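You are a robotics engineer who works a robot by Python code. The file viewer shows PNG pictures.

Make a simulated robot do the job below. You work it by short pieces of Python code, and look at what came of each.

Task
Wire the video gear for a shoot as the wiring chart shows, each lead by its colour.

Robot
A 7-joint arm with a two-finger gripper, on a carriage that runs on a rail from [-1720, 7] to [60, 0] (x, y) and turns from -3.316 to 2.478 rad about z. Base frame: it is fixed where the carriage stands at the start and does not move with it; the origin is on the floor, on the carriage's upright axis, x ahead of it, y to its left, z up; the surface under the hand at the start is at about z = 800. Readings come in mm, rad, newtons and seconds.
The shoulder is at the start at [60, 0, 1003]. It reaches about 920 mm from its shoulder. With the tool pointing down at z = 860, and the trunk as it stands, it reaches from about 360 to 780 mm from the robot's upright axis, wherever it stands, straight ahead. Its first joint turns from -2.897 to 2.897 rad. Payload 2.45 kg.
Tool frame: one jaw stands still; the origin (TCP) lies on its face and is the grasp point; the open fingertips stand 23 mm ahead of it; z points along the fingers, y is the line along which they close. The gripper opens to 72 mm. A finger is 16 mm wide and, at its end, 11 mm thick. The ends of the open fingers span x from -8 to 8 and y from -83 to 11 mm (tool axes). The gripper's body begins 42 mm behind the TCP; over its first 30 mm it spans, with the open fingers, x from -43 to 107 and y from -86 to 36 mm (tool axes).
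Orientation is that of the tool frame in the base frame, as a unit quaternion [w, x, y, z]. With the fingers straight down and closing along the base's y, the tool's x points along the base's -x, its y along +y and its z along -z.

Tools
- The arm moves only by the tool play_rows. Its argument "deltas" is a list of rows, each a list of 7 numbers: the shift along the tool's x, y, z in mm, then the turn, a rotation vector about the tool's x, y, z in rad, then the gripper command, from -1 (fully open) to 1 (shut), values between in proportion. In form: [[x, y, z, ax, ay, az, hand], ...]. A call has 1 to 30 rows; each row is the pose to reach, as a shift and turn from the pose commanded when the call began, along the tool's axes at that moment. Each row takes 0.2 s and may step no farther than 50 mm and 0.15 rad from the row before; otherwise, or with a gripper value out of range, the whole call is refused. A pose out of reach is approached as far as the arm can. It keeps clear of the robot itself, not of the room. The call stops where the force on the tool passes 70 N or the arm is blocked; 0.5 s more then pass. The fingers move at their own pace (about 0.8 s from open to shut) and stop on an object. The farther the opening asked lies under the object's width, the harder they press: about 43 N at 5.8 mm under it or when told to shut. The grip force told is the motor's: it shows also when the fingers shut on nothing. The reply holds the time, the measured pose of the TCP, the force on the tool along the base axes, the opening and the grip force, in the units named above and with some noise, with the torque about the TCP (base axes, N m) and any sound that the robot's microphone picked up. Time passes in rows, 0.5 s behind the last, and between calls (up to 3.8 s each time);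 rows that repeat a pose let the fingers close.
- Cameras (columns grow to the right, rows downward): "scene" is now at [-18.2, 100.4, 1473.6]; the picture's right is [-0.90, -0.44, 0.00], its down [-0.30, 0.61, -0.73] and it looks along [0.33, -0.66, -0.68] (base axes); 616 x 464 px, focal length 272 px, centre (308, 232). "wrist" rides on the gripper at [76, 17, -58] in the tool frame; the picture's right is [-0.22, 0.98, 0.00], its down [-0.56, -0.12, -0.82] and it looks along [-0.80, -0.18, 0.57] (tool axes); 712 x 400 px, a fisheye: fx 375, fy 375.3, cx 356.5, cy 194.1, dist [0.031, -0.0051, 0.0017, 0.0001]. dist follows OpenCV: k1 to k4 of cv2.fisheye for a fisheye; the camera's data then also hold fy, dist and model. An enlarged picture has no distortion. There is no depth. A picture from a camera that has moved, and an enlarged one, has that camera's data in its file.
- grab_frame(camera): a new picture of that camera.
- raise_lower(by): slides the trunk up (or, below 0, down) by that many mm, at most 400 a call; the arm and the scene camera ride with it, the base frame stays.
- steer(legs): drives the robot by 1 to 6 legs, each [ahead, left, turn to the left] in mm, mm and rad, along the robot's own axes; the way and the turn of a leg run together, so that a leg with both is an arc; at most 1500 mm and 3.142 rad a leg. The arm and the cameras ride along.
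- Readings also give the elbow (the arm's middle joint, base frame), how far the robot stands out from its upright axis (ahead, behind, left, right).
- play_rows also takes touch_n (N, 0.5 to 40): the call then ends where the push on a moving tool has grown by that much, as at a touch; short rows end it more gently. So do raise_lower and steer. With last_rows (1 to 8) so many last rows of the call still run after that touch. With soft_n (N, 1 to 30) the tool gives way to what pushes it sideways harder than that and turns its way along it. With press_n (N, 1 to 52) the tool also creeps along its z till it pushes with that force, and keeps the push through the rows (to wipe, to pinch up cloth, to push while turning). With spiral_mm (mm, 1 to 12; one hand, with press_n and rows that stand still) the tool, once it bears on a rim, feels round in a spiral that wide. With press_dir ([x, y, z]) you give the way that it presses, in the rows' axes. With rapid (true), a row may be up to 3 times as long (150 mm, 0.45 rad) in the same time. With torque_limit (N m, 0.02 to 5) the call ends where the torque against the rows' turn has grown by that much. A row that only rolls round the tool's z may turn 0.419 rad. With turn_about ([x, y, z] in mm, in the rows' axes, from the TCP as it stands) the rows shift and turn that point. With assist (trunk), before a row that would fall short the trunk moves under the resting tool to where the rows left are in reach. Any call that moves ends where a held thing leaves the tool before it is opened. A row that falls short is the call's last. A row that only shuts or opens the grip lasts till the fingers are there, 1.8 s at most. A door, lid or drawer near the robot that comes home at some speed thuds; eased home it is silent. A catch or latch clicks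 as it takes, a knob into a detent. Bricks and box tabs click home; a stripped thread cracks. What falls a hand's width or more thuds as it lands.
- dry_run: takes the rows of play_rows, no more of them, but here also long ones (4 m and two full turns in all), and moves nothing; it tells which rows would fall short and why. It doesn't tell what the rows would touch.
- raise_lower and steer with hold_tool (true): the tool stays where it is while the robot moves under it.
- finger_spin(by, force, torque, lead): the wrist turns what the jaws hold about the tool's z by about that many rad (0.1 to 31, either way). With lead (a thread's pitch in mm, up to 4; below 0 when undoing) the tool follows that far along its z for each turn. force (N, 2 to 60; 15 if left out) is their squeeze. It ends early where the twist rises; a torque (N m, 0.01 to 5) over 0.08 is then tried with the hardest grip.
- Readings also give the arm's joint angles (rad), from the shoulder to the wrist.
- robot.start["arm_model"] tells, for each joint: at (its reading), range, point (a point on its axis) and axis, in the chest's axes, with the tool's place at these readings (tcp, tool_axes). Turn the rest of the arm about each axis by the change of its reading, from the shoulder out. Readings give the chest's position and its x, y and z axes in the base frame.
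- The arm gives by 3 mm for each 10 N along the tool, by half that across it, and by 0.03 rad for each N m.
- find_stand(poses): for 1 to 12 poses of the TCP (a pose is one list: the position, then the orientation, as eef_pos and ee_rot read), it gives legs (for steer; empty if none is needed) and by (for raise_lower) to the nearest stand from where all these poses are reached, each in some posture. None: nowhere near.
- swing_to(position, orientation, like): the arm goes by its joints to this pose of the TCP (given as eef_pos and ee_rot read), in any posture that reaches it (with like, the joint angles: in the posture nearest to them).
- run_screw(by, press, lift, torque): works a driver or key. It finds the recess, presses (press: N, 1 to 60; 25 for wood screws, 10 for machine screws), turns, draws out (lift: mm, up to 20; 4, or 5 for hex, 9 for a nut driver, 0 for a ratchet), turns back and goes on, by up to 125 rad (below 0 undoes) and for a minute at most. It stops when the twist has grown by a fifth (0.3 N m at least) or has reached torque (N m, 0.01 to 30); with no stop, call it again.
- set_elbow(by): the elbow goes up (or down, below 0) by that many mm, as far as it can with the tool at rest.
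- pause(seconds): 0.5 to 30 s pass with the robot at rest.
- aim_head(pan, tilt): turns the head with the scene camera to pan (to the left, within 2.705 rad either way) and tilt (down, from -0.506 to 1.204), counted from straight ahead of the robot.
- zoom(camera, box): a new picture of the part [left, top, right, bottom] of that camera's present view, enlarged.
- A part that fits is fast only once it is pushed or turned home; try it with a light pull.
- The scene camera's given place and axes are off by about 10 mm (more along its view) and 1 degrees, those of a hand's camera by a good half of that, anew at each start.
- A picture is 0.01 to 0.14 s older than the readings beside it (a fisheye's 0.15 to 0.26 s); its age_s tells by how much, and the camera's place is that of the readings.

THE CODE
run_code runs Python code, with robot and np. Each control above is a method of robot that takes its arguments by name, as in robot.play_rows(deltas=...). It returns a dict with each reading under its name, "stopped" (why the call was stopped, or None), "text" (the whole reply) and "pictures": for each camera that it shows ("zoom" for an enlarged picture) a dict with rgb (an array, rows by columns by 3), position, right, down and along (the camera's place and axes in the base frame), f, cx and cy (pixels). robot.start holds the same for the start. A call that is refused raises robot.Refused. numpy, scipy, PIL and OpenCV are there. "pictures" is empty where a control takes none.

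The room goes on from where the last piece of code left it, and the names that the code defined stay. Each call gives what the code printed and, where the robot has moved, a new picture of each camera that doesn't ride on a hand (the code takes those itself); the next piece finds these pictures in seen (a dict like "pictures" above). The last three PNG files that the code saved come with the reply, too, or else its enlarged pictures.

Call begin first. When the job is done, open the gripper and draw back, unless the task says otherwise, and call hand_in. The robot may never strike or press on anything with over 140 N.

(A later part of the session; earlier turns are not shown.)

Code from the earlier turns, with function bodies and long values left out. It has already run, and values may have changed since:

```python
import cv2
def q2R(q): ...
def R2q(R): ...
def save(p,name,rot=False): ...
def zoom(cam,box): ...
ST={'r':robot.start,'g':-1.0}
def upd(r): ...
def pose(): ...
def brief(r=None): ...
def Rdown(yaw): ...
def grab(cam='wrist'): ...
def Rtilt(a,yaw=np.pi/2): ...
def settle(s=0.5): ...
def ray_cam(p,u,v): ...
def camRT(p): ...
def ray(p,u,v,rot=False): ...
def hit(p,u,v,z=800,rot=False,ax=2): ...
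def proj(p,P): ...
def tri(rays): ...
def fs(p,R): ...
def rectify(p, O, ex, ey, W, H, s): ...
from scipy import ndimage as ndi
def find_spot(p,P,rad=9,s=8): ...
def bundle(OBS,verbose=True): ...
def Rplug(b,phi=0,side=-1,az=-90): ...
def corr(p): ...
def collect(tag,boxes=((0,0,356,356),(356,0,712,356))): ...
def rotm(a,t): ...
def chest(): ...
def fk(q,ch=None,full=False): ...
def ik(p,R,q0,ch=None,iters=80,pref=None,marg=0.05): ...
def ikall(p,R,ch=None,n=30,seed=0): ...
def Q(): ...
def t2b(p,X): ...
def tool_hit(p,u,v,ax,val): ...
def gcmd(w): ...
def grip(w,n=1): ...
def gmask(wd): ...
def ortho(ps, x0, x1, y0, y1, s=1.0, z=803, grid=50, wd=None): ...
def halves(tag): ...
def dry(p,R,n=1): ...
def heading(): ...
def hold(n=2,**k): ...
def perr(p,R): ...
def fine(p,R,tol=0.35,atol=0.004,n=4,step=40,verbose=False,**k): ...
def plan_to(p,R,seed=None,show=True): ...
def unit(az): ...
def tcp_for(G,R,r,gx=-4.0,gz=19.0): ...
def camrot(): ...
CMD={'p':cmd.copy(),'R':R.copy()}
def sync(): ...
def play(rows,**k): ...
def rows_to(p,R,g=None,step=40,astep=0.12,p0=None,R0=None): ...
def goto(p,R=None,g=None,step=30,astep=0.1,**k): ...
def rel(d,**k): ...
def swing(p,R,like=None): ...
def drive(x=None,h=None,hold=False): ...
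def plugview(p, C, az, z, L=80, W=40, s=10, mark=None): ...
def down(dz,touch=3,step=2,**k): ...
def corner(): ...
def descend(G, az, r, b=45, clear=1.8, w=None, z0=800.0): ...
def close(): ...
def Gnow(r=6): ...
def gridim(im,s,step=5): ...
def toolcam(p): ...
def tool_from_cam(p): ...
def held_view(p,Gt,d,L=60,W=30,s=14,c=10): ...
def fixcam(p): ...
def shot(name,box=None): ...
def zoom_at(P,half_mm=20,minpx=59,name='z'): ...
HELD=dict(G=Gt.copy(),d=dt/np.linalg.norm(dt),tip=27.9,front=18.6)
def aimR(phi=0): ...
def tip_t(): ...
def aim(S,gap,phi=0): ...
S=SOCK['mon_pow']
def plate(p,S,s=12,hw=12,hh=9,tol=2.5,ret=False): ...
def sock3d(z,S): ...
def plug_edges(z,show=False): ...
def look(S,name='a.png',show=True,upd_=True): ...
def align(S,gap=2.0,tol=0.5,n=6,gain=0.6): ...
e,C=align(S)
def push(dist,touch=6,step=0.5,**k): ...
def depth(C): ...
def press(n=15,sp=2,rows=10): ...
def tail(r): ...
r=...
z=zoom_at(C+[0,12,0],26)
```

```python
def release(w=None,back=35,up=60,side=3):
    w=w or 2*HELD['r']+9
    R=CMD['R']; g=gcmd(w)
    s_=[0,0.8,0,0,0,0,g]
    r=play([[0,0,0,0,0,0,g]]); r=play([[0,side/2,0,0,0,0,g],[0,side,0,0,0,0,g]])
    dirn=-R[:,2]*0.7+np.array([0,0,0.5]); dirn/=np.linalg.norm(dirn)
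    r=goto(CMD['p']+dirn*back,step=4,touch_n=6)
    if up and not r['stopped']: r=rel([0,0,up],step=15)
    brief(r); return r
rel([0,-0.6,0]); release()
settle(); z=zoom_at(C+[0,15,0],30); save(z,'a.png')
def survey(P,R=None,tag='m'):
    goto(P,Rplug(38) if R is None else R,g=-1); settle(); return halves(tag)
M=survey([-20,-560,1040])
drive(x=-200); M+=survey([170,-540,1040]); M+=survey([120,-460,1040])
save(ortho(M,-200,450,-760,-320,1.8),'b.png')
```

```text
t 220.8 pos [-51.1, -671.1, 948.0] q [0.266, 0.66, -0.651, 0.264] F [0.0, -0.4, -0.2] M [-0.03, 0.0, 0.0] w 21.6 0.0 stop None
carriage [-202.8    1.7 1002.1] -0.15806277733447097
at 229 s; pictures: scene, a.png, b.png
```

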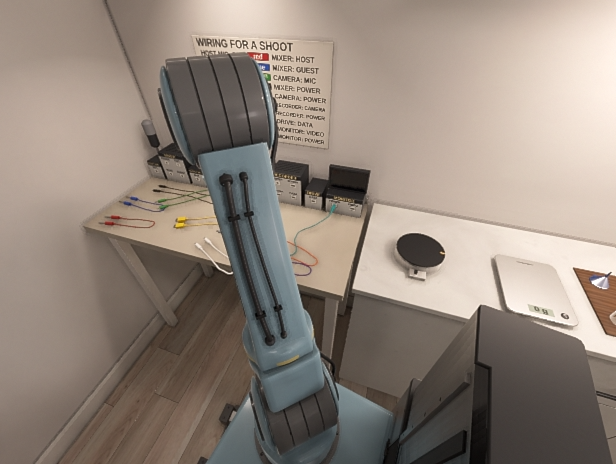

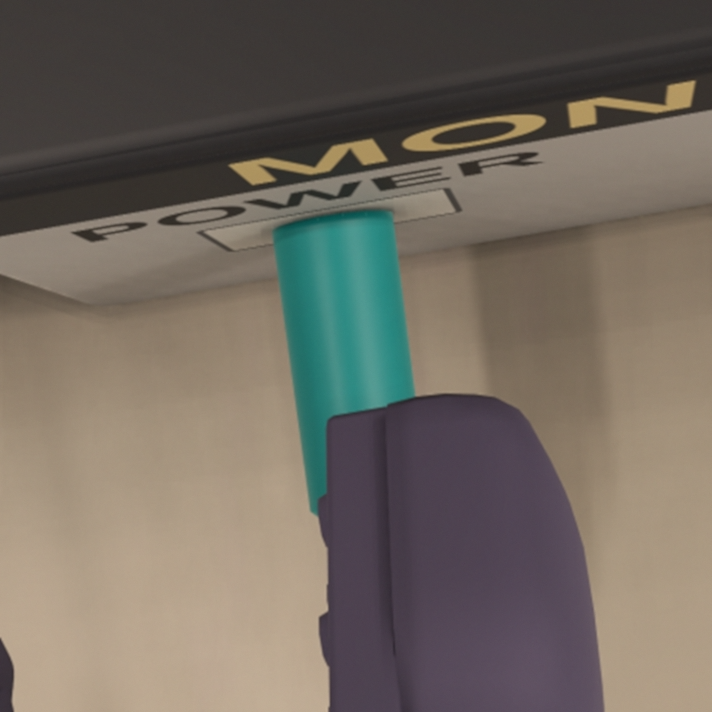

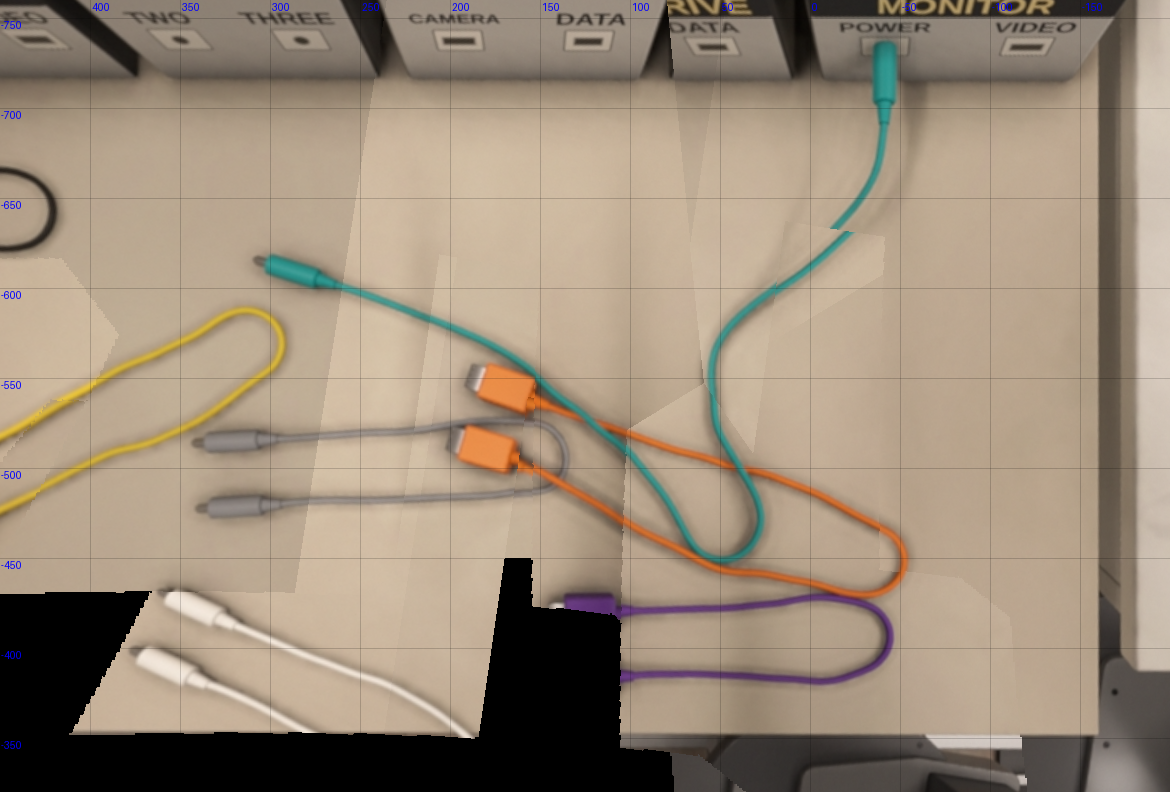

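```python
KIND=dict(barrel=dict(r=5.9,h=5.9,L=28.3,tip=9.3),jack=dict(r=6.9,h=6.9,L=28,tip=30),mini=dict(r=5.5,h=5.5,L=28,tip=14),hdmi=dict(r=10.5,h=5.5,L=28,tip=10),usb=dict(r=8,h=4.5,L=28,tip=12))
def fit_plug(p,C,az,zmid,wl=0.25,op=8.5,name='a.png',it=2):
    s=10; C=np.array([C[0],C[1],zmid],float)
    for k in range(it):
        a=unit(az); rgt=np.array([a[1],-a[0],0])
        im=rectify(p,C,rgt,-a,44,60,s); lab=cv2.cvtColor(cv2.GaussianBlur(im,(0,0),1.0),cv2.COLOR_RGB2LAB).astype(float); h,w=lab.shape[:2]
        fg=np.median(lab[h//2-60:h//2+60,w//2-30:w//2+30].reshape(-1,3),0)
        valid=im.sum(2)>0
        bg=np.median(lab[valid][np.linalg.norm((lab[valid]-fg)*[wl,1,1],axis=1)>6],0)
        W_=np.array([wl,1,1]); v=(fg-bg)*W_; t=((lab-bg)*W_)@v/(v@v); res=np.linalg.norm((lab-bg)*W_-t[...,None]*v,axis=2)
        m=(t>0.45)&(res<max(8,0.6*np.linalg.norm(v)))&valid
        m=ndi.binary_fill_holes(ndi.binary_closing(m,np.ones((5,5))))
        K=np.ones((int(12*s),int(op*s)),np.uint8) if k else cv2.getStructuringElement(cv2.MORPH_ELLIPSE,(int(op*s),int(op*s)))
        mo=cv2.morphologyEx(m.astype(np.uint8),cv2.MORPH_OPEN,K)
        lb,n=ndi.label(mo)
        if n==0: print('no plug found'); save(im,name); return None
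        i=min(range(1,n+1),key=lambda i:np.hypot(*(np.array(ndi.center_of_mass(lb==i))-[h/2,w/2])))
        mm=lb==i; ys=np.where(mm.any(1))[0]; y0,y1=ys[0],ys[-1]
        mm2=ndi.binary_dilation(mm,iterations=12)&m
        yy=np.arange(int(y0+0.22*(y1-y0)),int(y1-0.22*(y1-y0))); l=np.array([np.where(mm2[y])[0][0] for y in yy]); r_=np.array([np.where(mm2[y])[0][-1] for y in yy])
        cf=np.polyfit(yy,(l+r_)/2,1); yc=(y0+y1)/2; xc=np.polyval(cf,yc)
        C=C+rgt*(xc-(w-1)/2)/s-a*(yc-(h-1)/2)/s; az=az+np.degrees(np.arctan(cf[0]))
        wd=np.median(r_-l+1)/s; ln=(y1-y0+1)/s
    print('plug centre',C,'az %.1f width %.1f length %.1f'%(az,wd,ln))
    if name: save(np.hstack([p['rgb'][:700],plugview(p,C,az,zmid,L=70,W=44)]),name)
    return C,az
def hover_pose(C,az,b=45,back=42,up=70):
    R=Rplug(b,0,-1,az); return tcp_for([C[0],C[1],806],R,6)+np.array([0,0,up])-unit(az)*back,R
def go_swing(P,R,seed=None,show=False):
    q=plan_to(P,R,seed,show=show); pf,Rf=fk(q)
    if np.linalg.norm(pf-P)>1: raise Exception('no ik %s'%q)
    r=swing(P,R,q); print('q',Q()); return r
def pick_seed(): return [1.0,0.9,0,1.3,-1.8,-1.0,-1.5]
P,R=hover_pose([287,-609],-18); 
goto([200,-540,1000]); go_swing(P+[0,15,50],R,pick_seed(),True); goto(P,R,g=gcmd(30)); settle()
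z=zoom_at([287,-609,806],38); C,az=fit_plug(z,[287,-609],-18,805.5)
```

```text
q0 [ 0.66  0.6  -0.04  1.75 -1.68  0.62 -1.28] q [ 0.93  0.82 -0.06  1.46 -1.75 -0.72 -1.57] 0.0 0.0
    [ 201.53 -539.1  1001.29] [-0.   -0.79 -0.62] [-0.   -0.62  0.79]
    [ 218.85 -558.62  990.  ] [ 0.15 -0.75 -0.64] [ 0.14 -0.63  0.77]
    [ 232.51 -572.84  979.36] [ 0.29 -0.69 -0.67] [ 0.28 -0.61  0.75]
    [ 241.65 -581.98  969.31] [ 0.42 -0.6  -0.68] [ 0.41 -0.55  0.73]
    [ 245.52 -586.43  959.81] [ 0.53 -0.49 -0.7 ] [ 0.52 -0.46  0.72]
    [ 243.5 -586.7  950.8] [ 0.61 -0.36 -0.7 ] [ 0.61 -0.35  0.71]
    [ 235.11 -583.45  942.26] [ 0.67 -0.22 -0.71] [ 0.67 -0.22  0.71]
q [ 0.93  0.82 -0.06  1.46 -1.74 -0.73 -1.57]
plug centre [ 284.59 -608.18  805.5 ] az -17.3 width 12.0 length 29.6
at 234 s; pictures: scene, a.png
```

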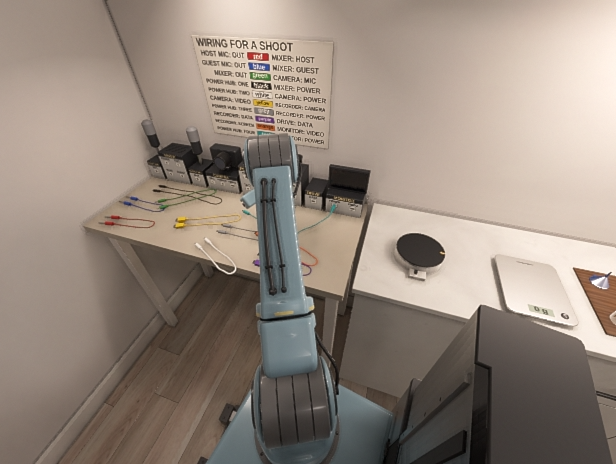

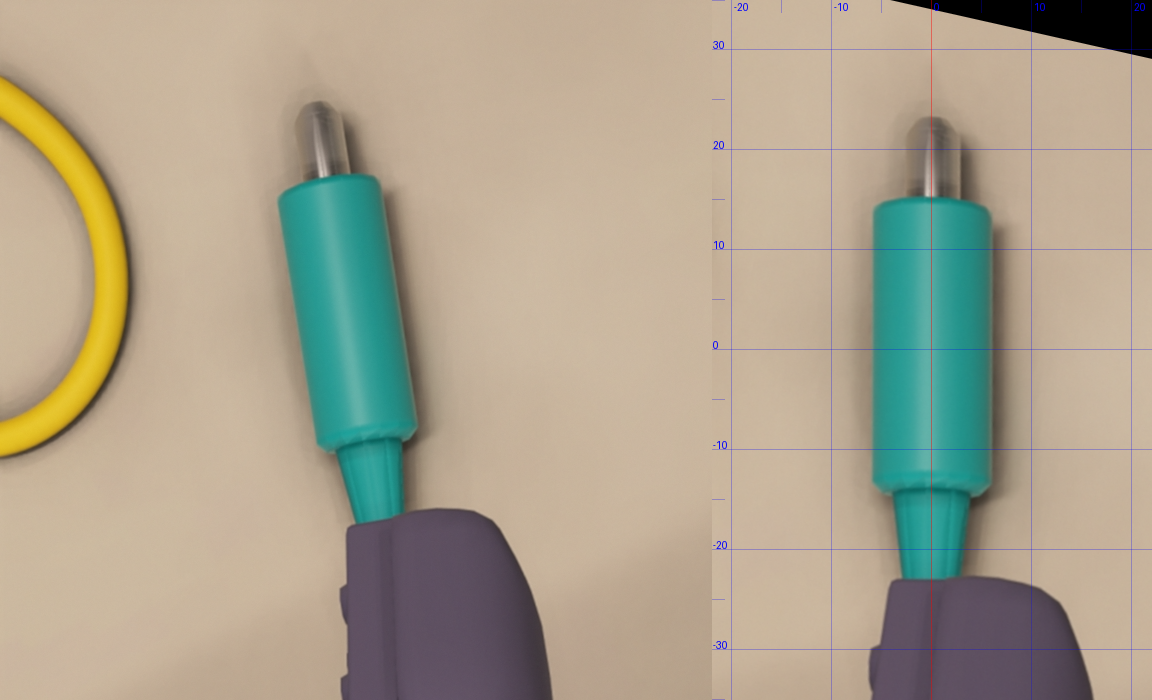

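```python
def grasp(C,az,kind,back=18,b=45,clear=1.8,w=None,look_=True):
    K=KIND[kind]; G=np.array([C[0],C[1],0])+unit(az)*(K['L']/2-back)
    R=descend(G,az,K['r'],b=b,clear=clear,w=w)
    cz=corner()[2]
    if not(797<cz<801): print('UNEXPECTED HEIGHT',cz); settle(); save(zoom_at([C[0],C[1],806],30),'a.png'); return False
    r=close()
    tp,tR=pose(); Gt=tR.T@(np.array([G[0],G[1],corner()[2]+K['h']+1.1])-tp); Gt[1]=-r['gripper_width']/2-0.5
    d=tR.T@unit(az); d[1]=0; d/=np.linalg.norm(d)
    HELD.clear(); HELD.update(G=Gt,d=d,front=back,tip=back+K['tip'],r=K['r'],kind=kind)
    print('held',Gt,d)
    return True
def held_check(name='a.png',upd_=True):
    settle(); tp,tR=pose(); z=zoom_at(tp+tR@(HELD['G']+HELD['d']*(HELD['tip']-8)/2),max(26,HELD['tip']*0.75),name='h')
    lat,wd,fr=plug_edges(z); print('plug lat %.2f width %.2f front %.2f'%(lat,wd,fr),'w',ST['r']['gripper_width'],'F',ST['r']['ft_force'])
    if upd_ and abs(wd-2*HELD['r'])<1.2: HELD['G']=HELD['G']+np.array([0,lat,0])+(fr-HELD.get('foff',0.4))*HELD['d']
    if name:
        L=70 if HELD['tip']>36 else 50
        save(np.hstack([z['rgb'][:700],held_view(z,HELD['G'],HELD['d'],L=L,W=40,s=700/L,c=HELD['tip']-L/2+5)]),name)
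    return z
if grasp(C,az,'barrel'):
    rel([0,0,12],step=4); rel([0,0,50],step=12); held_check()
    goto([230,-560,950]); go_swing([220,-550,950],Rplug(45),[0.8,0.67,0,1.76,-1.64,0.52,-1.32])
    drive(x=-460); brief(); save(shot('w'),'b.png')
```

```text
err at 15 up [ 0.6  -0.06 -0.12]
stopped in row 15: the force on the tool changed by as much as was asked; the commanded pose now lies on the row's line, as far along as the tool got corner [ 279.65 -615.18  800.8 ] aim [ 278.62 -614.39  800.  ] F [-0.6, -0.4, 0.2]
t 242.7 pos [269.5, -612.0, 822.7] q [0.058, 0.913, -0.14, 0.379] F [0.6, 0.3, -0.3] M [0.02, -0.02, 0.01] w 10.0 42.6 stop None
held [-3.92 -5.5  17.18] [0.71 0.   0.71]
plug lat 0.25 width 11.78 front 1.43 w 10.0 F [0.3, -0.4, -0.1]
q [ 0.7   0.72  0.01  1.65 -1.49  0.59 -1.44]
carriage [-459.9    2.1 1002.1] -0.15492263926101216
t 252.5 pos [-37.1, -547.7, 949.7] q [0.271, 0.655, -0.652, 0.271] F [0.2, -0.3, -0.8] M [0.03, 0.03, 0.01] w 10.0 43.1 stop None
at 252 s; pictures: scene, a.png, b.png
```

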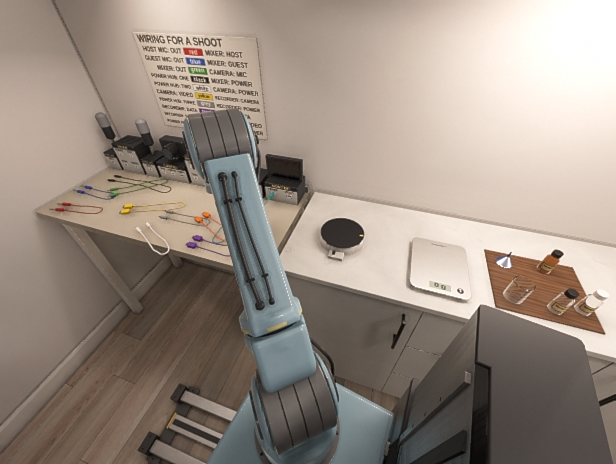

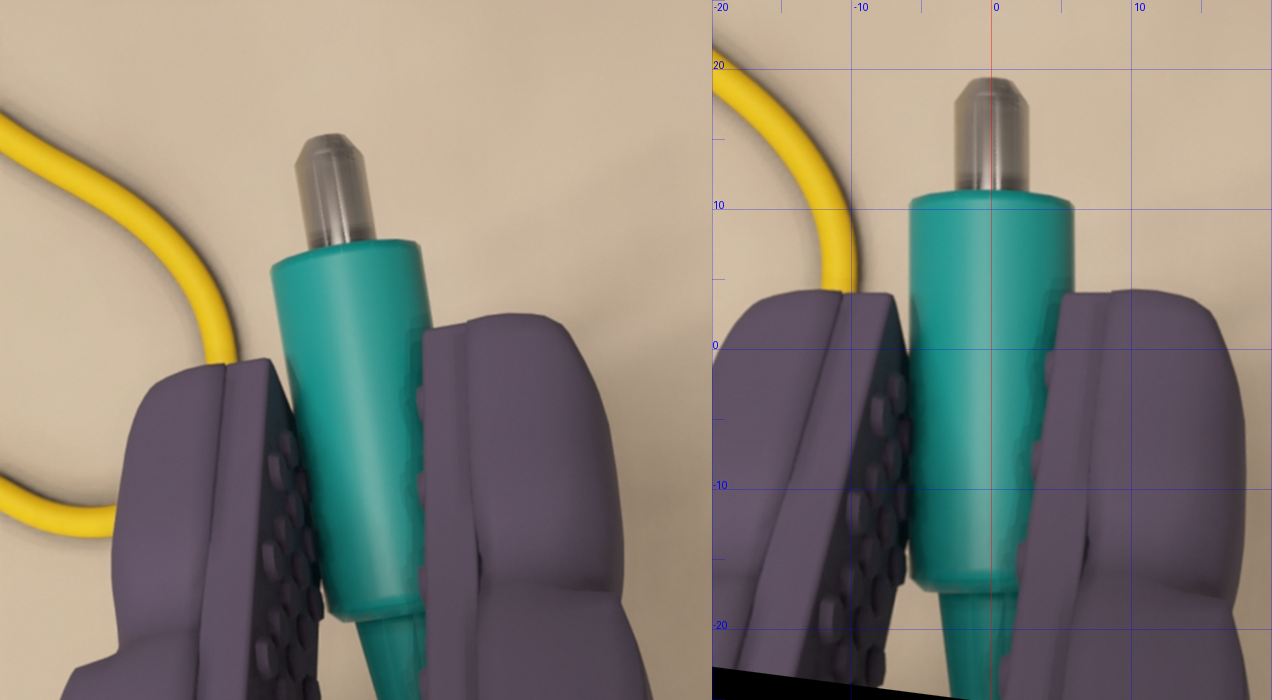

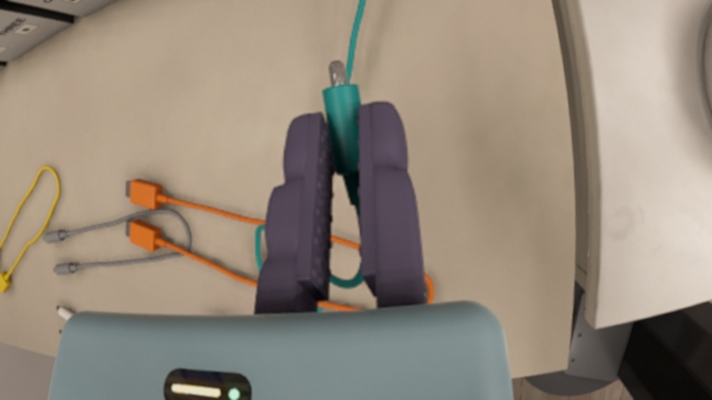

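```python
def place(xy,az,b=45,w=None):
    d=HELD['d']; R=Rplug(np.degrees(np.arctan2(d[0],d[2])),0,-1,az)
    T=np.array([xy[0],xy[1],799.7+KIND[HELD['kind']]['h']])-R@HELD['G']
    goto([T[0],T[1],max(CMD['p'][2],T[2]+40)],R); goto(T+[0,0,12],R,step=12)
    r=down(16,3,1.2); print(r['stopped'],corner())
    release(w=w,back=25,up=50,side=2.5)
place([-118,-520],-90)
M=survey([-20,-520,1040]); M+=survey([0,-440,1040])
save(ortho(M,-200,300,-760,-320,2),'b.png')
```

```text
stopped in row 11: the force on the tool changed by as much as was asked; the commanded pose now lies on the row's line, as far along as the tool got [-120.7  -519.94  801.49]
t 264.8 pos [-125.7, -499.1, 894.9] q [-0.271, -0.652, 0.654, -0.271] F [0.6, 0.0, 0.2] M [-0.01, 0.01, -0.01] w 21.3 0.1 stop None
at 268 s; pictures: scene, b.png
```

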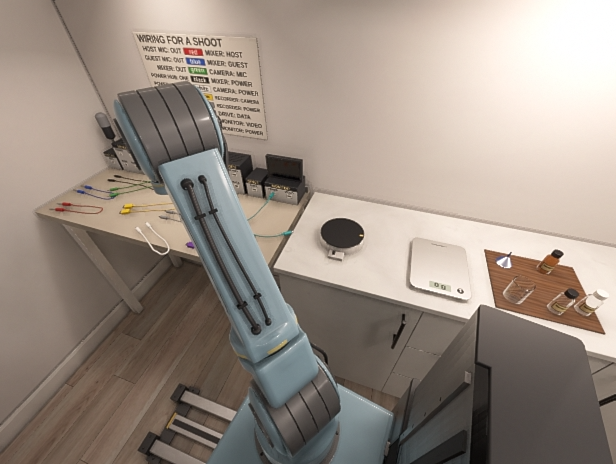

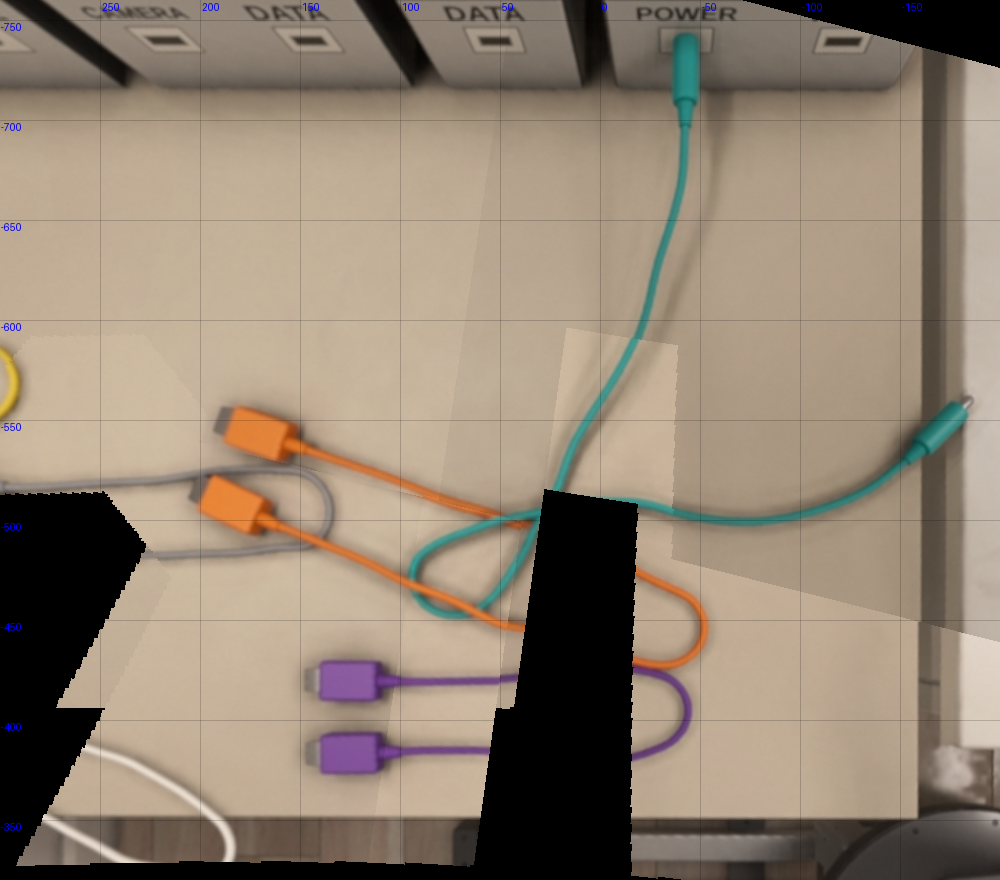

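```python
settle(2)
z=zoom_at([-165,-545,803],70); save(z,'a.png')
z2=zoom('scene',[255,195,335,255]); save(z2,'b.png')
goto([-60,-520,1000],Rplug(45)); drive(x=-330)
P,R=hover_pose([-168,-545],-135,up=80); q=plan_to(P,R); print(dry(P,R,6))
```

```text
carriage [-330.7    2.2 1001.5] -0.1548238330424703
q0 [ 0.67  0.57 -0.04  1.76 -1.39  0.58 -1.52] q [ 0.72  0.68 -0.25  2.   -1.42  0.74 -0.95] 0.0 0.0
    [  69.31 -520.74  999.39] [ 0.   -0.71 -0.71] [ 0.   -0.71  0.71]
    [  36.02 -523.63  978.09] [-0.09 -0.69 -0.72] [-0.09 -0.72  0.69]
    [   2.08 -524.17  958.75] [-0.17 -0.66 -0.73] [-0.19 -0.71  0.68]
    [ -32.25 -522.38  941.46] [-0.26 -0.63 -0.73] [-0.28 -0.68  0.68]
    [ -66.73 -518.3   926.26] [-0.34 -0.59 -0.73] [-0.36 -0.63  0.68]
    [-101.07 -512.    913.19] [-0.42 -0.55 -0.72] [-0.44 -0.57  0.69]
    [-135.04 -503.56  902.26] [-0.5  -0.5  -0.71] [-0.5  -0.5   0.71]
every row is in reach
at 274 s; pictures: scene, a.png, b.png
```

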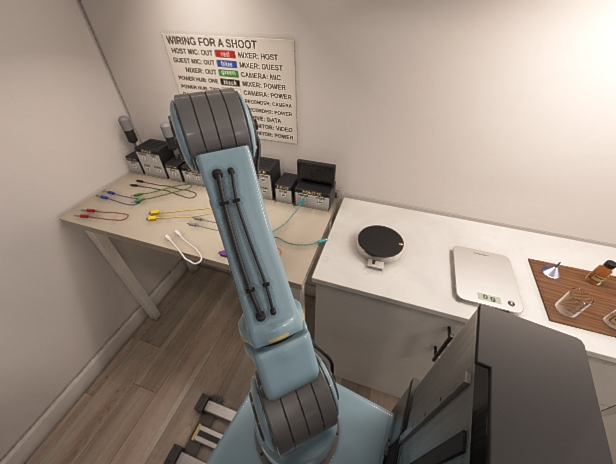

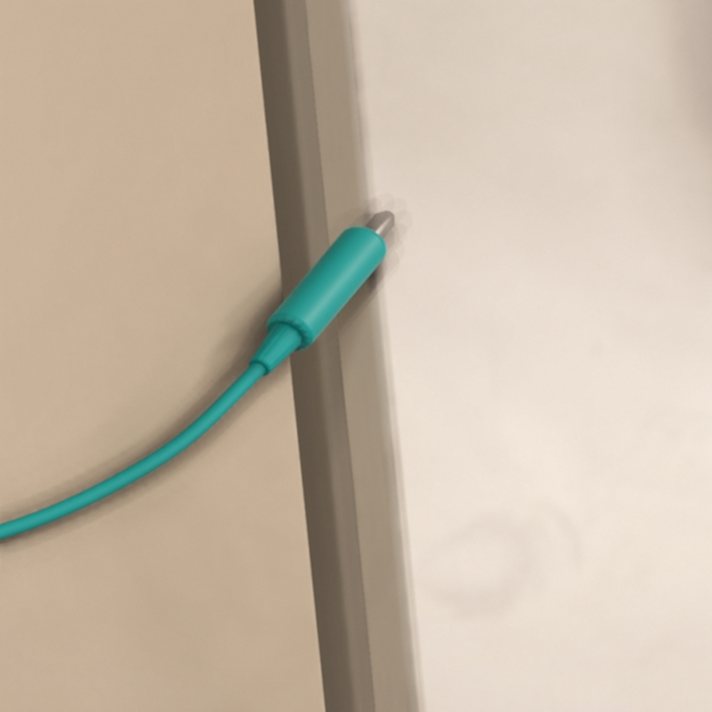

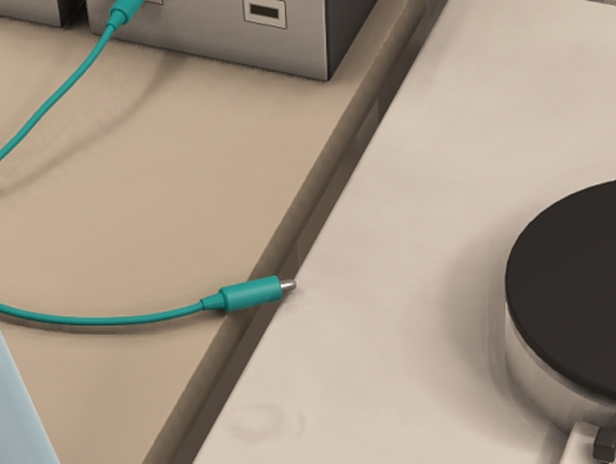

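```python
goto(P+[0,0,40],R); goto(P,R,g=gcmd(24)); settle()
z=zoom_at([-166,-545,806],38); C,az=fit_plug(z,[-166,-545],-135,805.5)
```

```text
plug centre [-168.81 -545.09  805.5 ] az -137.7 width 11.9 length 28.9
at 277 s; pictures: scene, a.png
```

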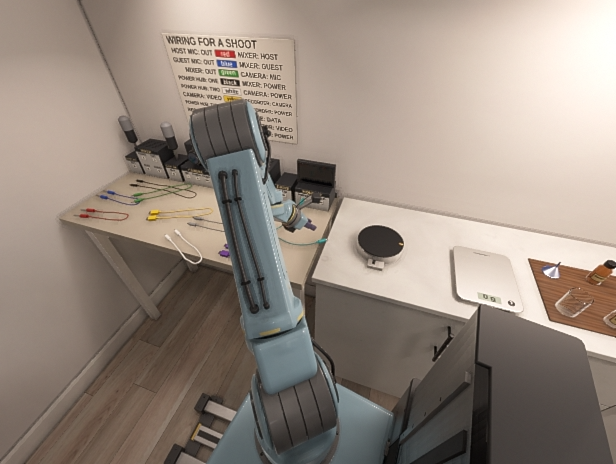

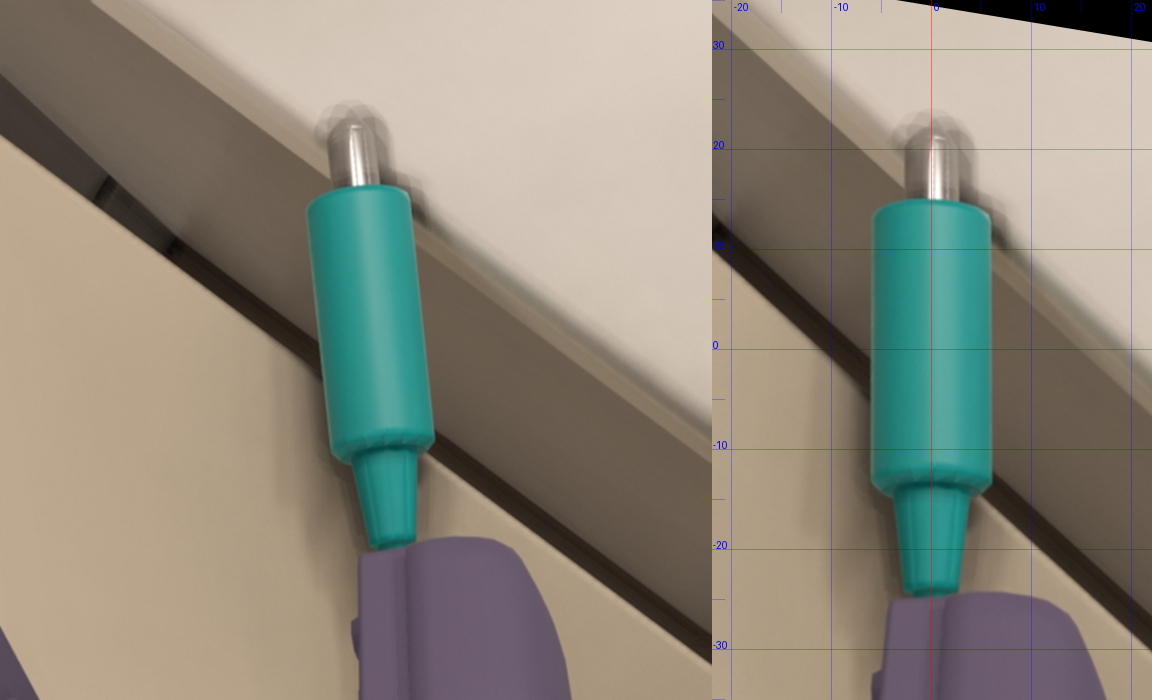

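```python
def pdown(n=2.5,rows=4,g=None):
    d=CMD['R'].T@np.array([0,0,-1.]); g=ST['g'] if g is None else g
    return play([[0,0,0,0,0,0,g]]*rows,press_n=n,press_dir=[float(x) for x in d])
def grasp(C,az,kind,back=18,b=45,clear=1.8,w=None):
    K=KIND[kind]; G=np.array([C[0],C[1],0])+unit(az)*(K['L']/2-back)
    R=descend(G,az,K['r'],b=b,clear=clear,w=w)
    cz=corner()[2]
    if not(797<cz<802): print('UNEXPECTED HEIGHT',cz); settle(); save(zoom_at([C[0],C[1],806],30),'a.png'); return False
    r=pdown(); print('pressed',corner(),r['ft_force'],r.get('mean force'))
    r=close(); print('corner',corner())
    tp,tR=pose(); Gt=tR.T@(np.array([G[0],G[1],corner()[2]+K['h']+1.1])-tp); Gt[1]=-r['gripper_width']/2-0.5
    d=tR.T@unit(az); d[1]=0; d/=np.linalg.norm(d)
    HELD.clear(); HELD.update(G=Gt,d=d,front=back,tip=back+K['tip'],r=K['r'],kind=kind)
    print('held',Gt,d)
    return True
if grasp(C,az,'barrel',back=20):
    rel([0,0,12],step=4); rel([0,0,50],step=12); held_check()
    goto([-100,-560,950],Rplug(45,0,-1,-115)); goto([30,-600,950],Rplug(45)); print(Q())
    save(shot('w'),'b.png')
```

```text
err at 15 up [-1.09 -0.28 -0.92]
stopped in row 14: the force on the tool changed by as much as was asked; the commanded pose now lies on the row's line, as far along as the tool got corner [-170.54 -536.68  800.39] aim [-169.66 -535.45  800.  ] F [0.3, -0.5, 0.1]
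pressed [-170.6  -536.67  800.31] [1.3, 1.2, 3.7] [1.25, 0.94, 2.17]
t 286.0 pos [-160.4, -530.0, 822.9] q [-0.358, -0.334, 0.86, -0.141] F [2.6, -1.5, 2.7] M [-0.08, -0.01, 0.11] w 10.0 42.4 stop None
corner [-168.24 -537.3   801.03]
held [-3.16 -5.5  17.97] [0.7  0.   0.71]
plug lat 0.17 width 11.75 front -1.22 w 10.0 F [-0.4, 0.7, -0.4]
[ 0.8   0.72 -0.06  1.63 -1.42  0.43 -1.52]
at 292 s; pictures: scene, a.png, b.png
```

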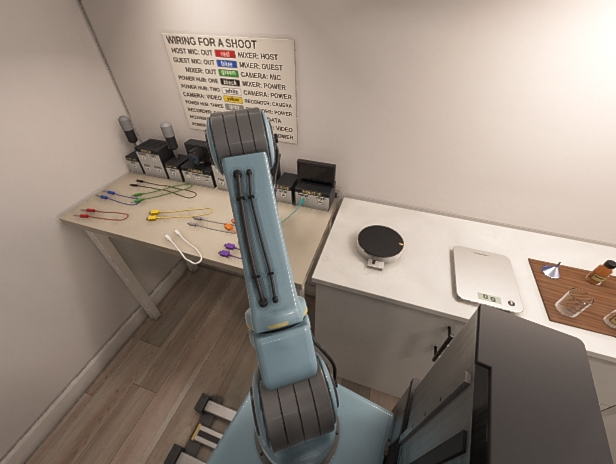

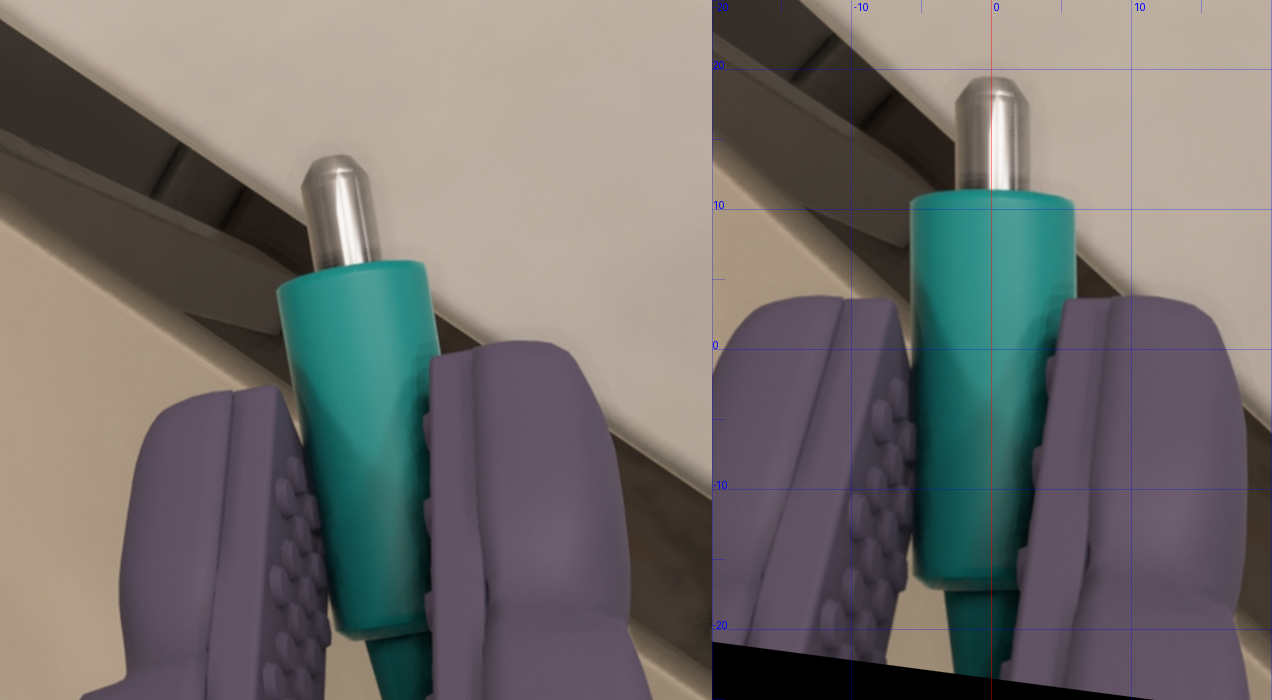

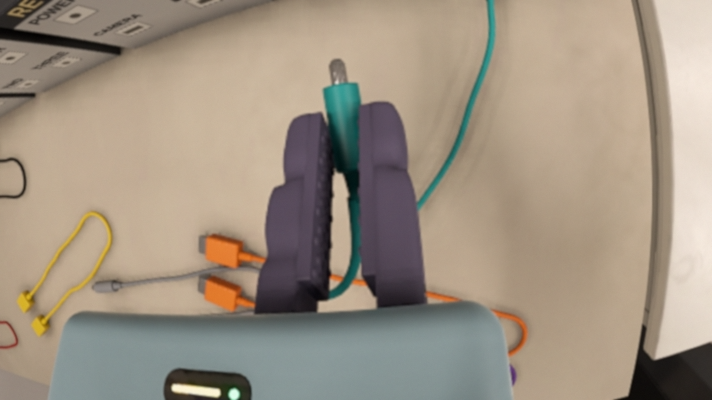

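```python
place([2,-645],-90)
settle(1)
M=survey([30,-560,1040]); M+=survey([100,-440,1040])
save(ortho(M,-200,400,-760,-320,2),'b.png')
```

```text
stopped in row 9: the force on the tool changed by as much as was asked; the commanded pose now lies on the row's line, as far along as the tool got [  -4.33 -646.01  802.63]
t 301.6 pos [-4.7, -624.3, 895.8] q [0.271, 0.655, -0.651, 0.273] F [0.8, -1.2, -0.1] M [0.01, 0.0, 0.03] w 21.3 0.0 stop None
at 307 s; pictures: scene, b.png
```

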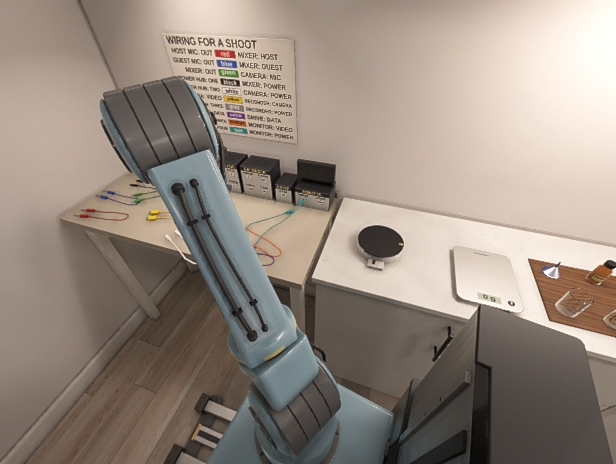

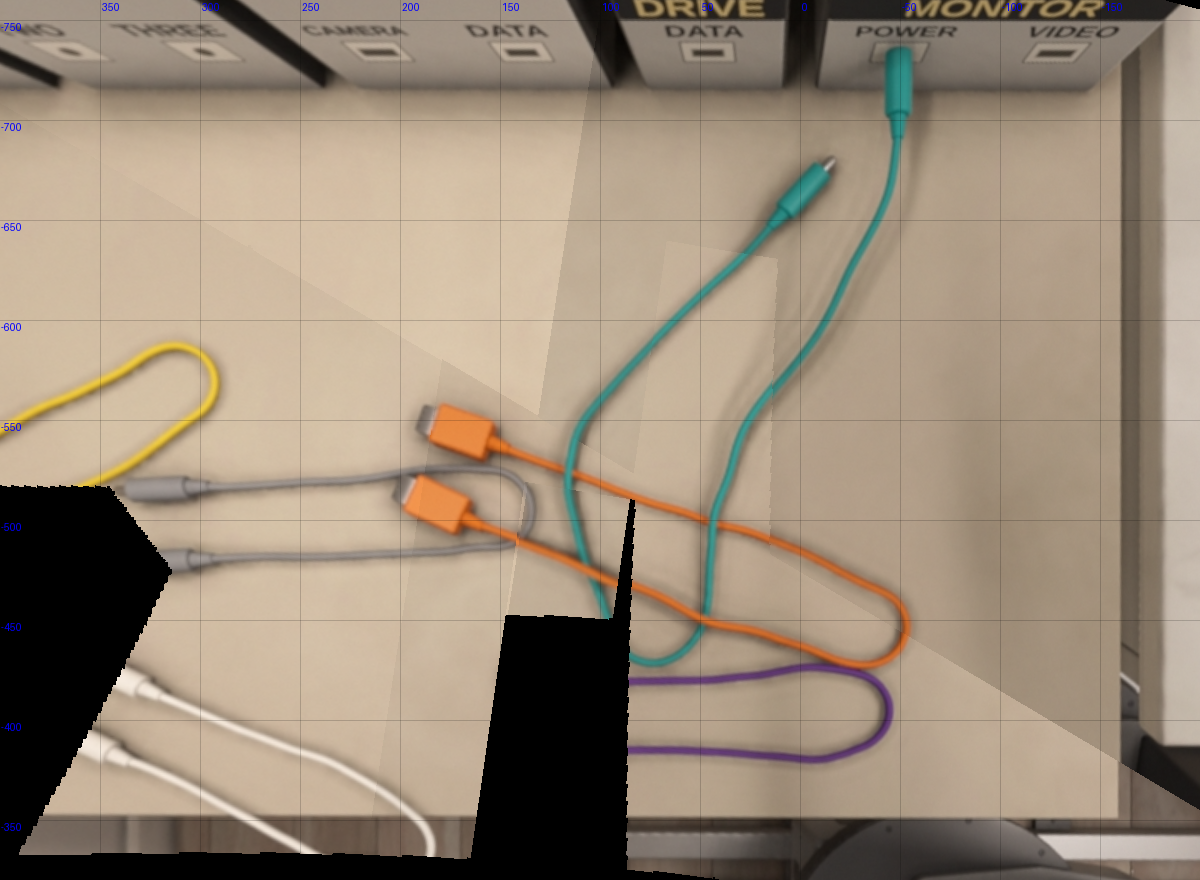

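```python
goto([200,-490,920],Rplug(45)); settle(); print(Q())
save(shot('w'),'w.png')
a=zoom_at([182,-528,805],38); b=zoom_at([130,-402,805],38)
save(np.hstack([a['rgb'],b['rgb']]),'a.png')
goto([290,-490,900],Rplug(45)); settle()
a=zoom_at([182,-528,805],38); b=zoom_at([490,-475,805],38)
save(np.hstack([a['rgb'],b['rgb']]),'b.png')
```

```text
[ 0.44  0.85 -0.08  1.48 -1.31  0.72 -1.49]
at 310 s; pictures: scene, w.png, a.png, b.png
```

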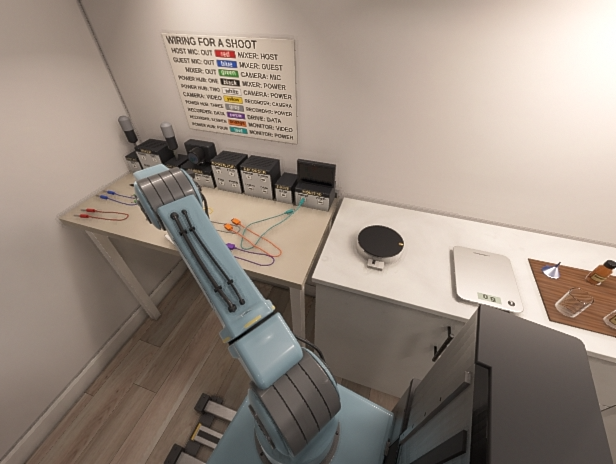

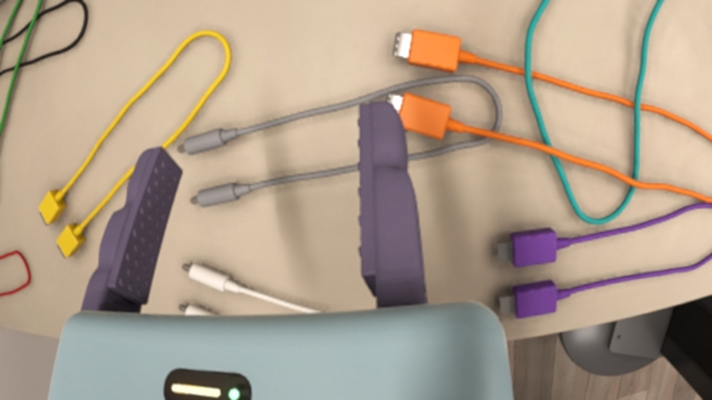

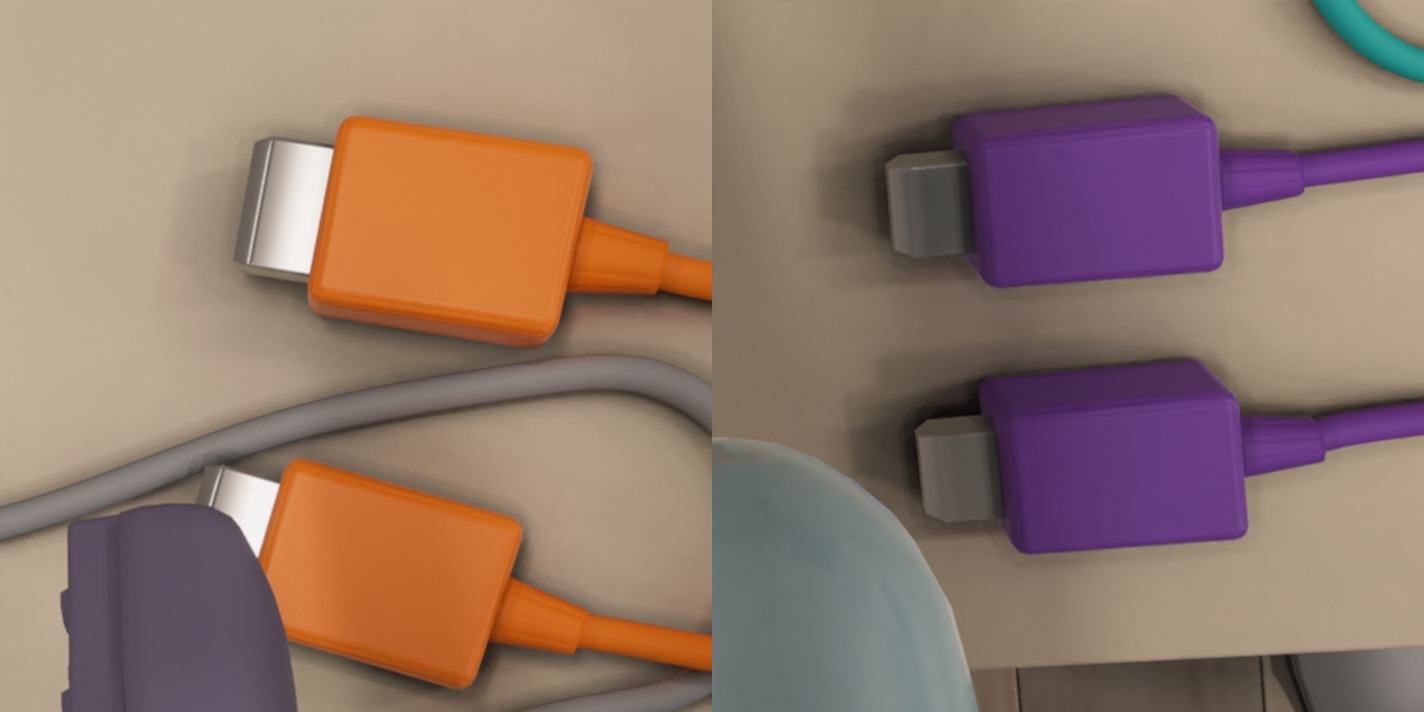

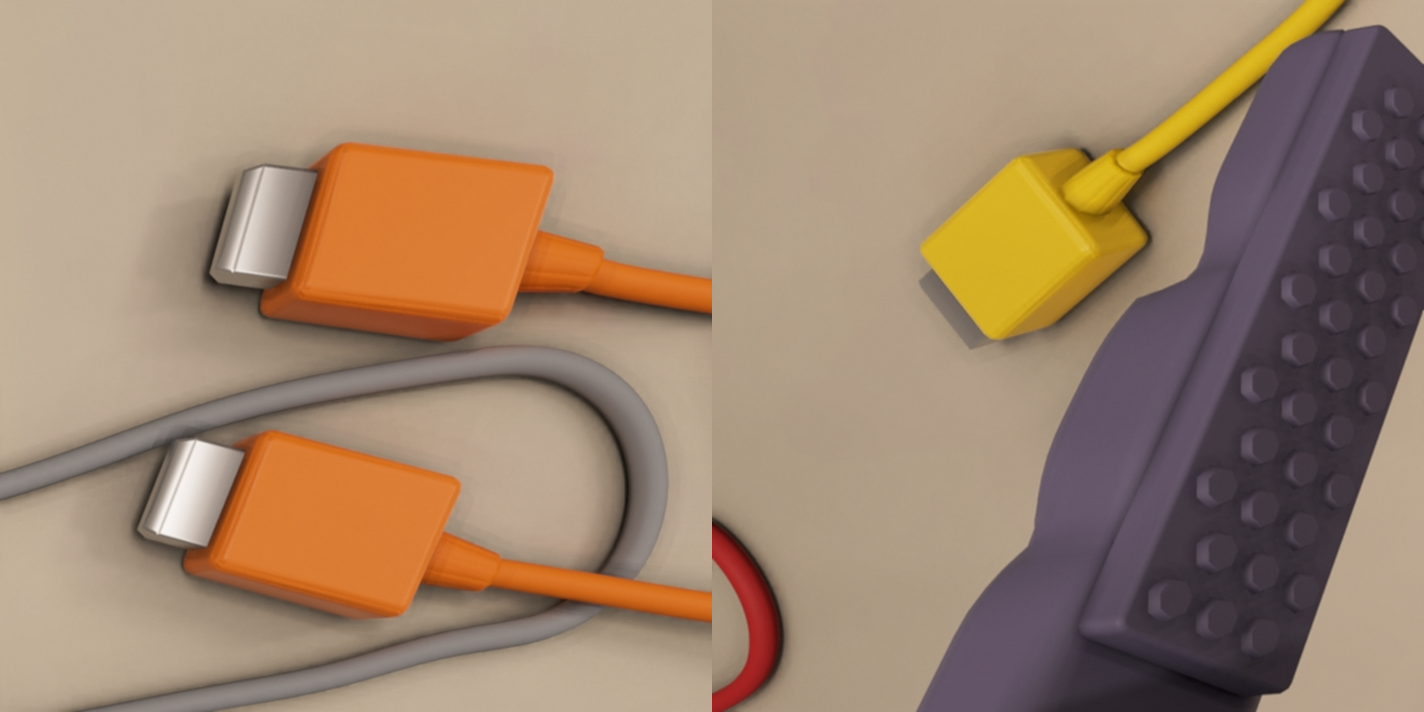

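```python
goto([230,-510,1000],Rplug(45)); drive(x=-110)
def hover(C,az,zmid=805.5,b=45,w=30,seed=None,op=8.5,wl=0.25,up=70,back=42):
    P,R=hover_pose(C,az,b,up=up,back=back)
    grip(w)
    go_swing(P+[0,0,50],R,pick_seed() if seed is None else seed); goto(P,R); settle()
    z=zoom_at([C[0],C[1],806],40); return fit_plug(z,C,az,zmid,op=op,wl=wl)
C,az=hover([499,-491],28,op=12,w=45)
```

```text
carriage [-106.     1.1 1001.5] -0.1602825357753273
q [ 0.85  1.09  0.11  0.87 -1.99 -1.42 -1.34]
plug centre [ 499.5  -492.36  805.5 ] az 26.4 width 20.4 length 29.3
at 320 s; pictures: scene, a.png
```

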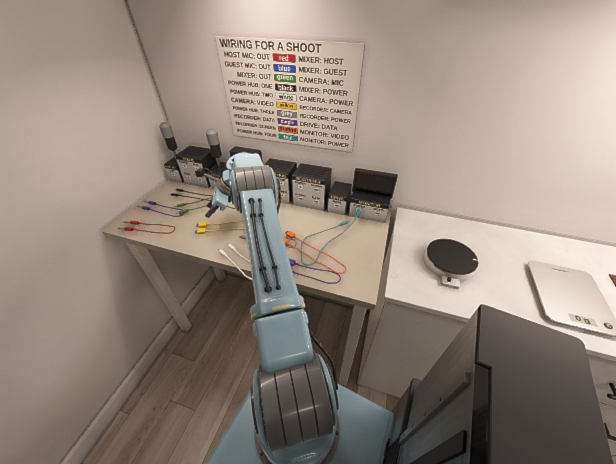

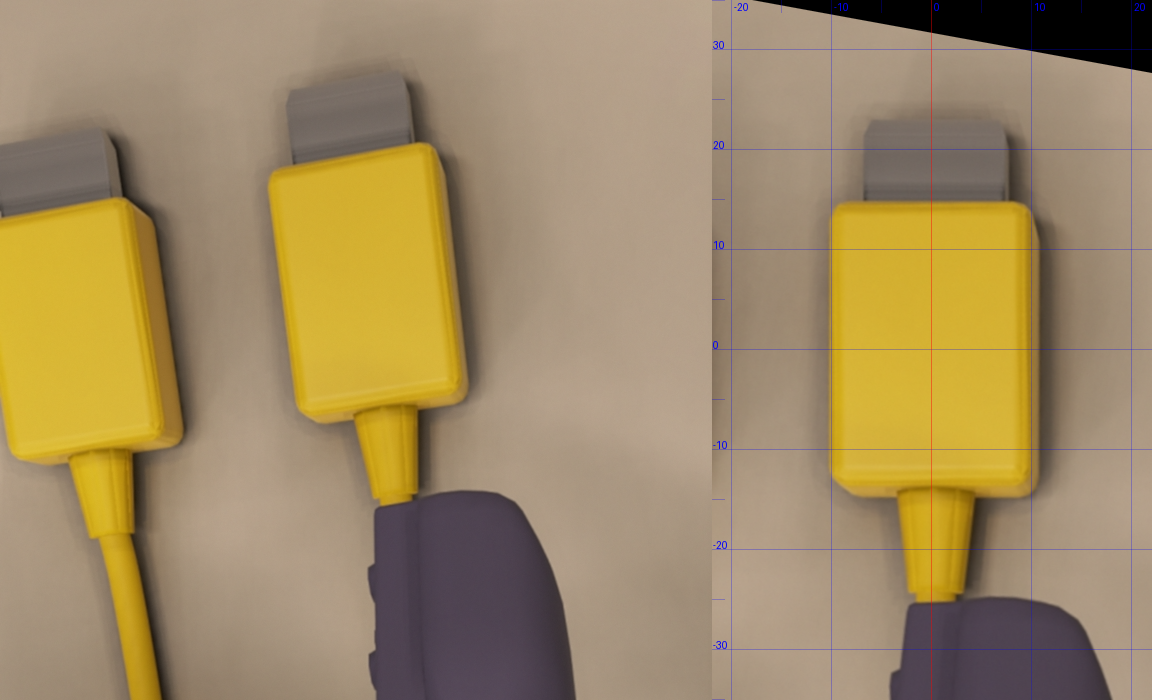

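```python
def height(p,top,bot):
    B=hit(p,*bot,799.7); best=min(np.arange(803,818,0.1),key=lambda h:np.linalg.norm((hit(p,*top,h)-B)[:2])); return best-799.7,np.linalg.norm((hit(p,*top,best)-B)[:2])
print(height(b,(381,258),(437,238)), height(b,(311,157),(373,148)), height(a,(293,293),(261,316)), height(a,(510,318),(462,340)))
```

```text
(np.float64(10.80000000000166), np.float64(1.0702797229698016)) (np.float64(10.80000000000166), np.float64(0.0818882221655513)) (np.float64(9.600000000001387), np.float64(0.6027032508235904)) (np.float64(10.1000000000015), np.float64(0.40736890903072137))
at 320 s; pictures: none, as the robot has not moved
```

```python
KIND['hdmi']=dict(r=9.9,h=5.4,L=28,tip=9.0)
C0,az0=C+unit(az-90)*0.2,az
if grasp(C0,az0,'hdmi',back=19,clear=1.6,w=24.5):
    HELD['rows']=(3.0,5.0); HELD['foff']=0.4
    rel([0,0,12],step=4); rel([0,0,50],step=12); held_check(upd_=False)
```

```text
err at 15 up [-0.63  1.88  0.08]
stopped in row 15: the force on the tool changed by as much as was asked; the commanded pose now lies on the row's line, as far along as the tool got corner [ 500.66 -504.42  799.48] aim [ 500.23 -505.06  800.  ] F [0.5, 0.4, 0.8]
pressed [ 500.71 -504.46  799.49] [0.1, 1.0, 3.3] [0.25, 0.12, 2.47]
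t 329.1 pos [491.1, -509.2, 821.4] q [-0.087, 0.899, 0.209, 0.375] F [0.4, 0.5, 2.7] M [0.0, -0.05, -0.02] w 18.9 43.0 stop None
corner [ 500.72 -504.48  799.53]
held [-3.91 -9.95 17.89] [0.7  0.   0.71]
plug lat 0.12 width 21.69 front 0.69 w 18.9 F [0.4, 0.4, 0.3]
at 332 s; pictures: scene, a.png
```

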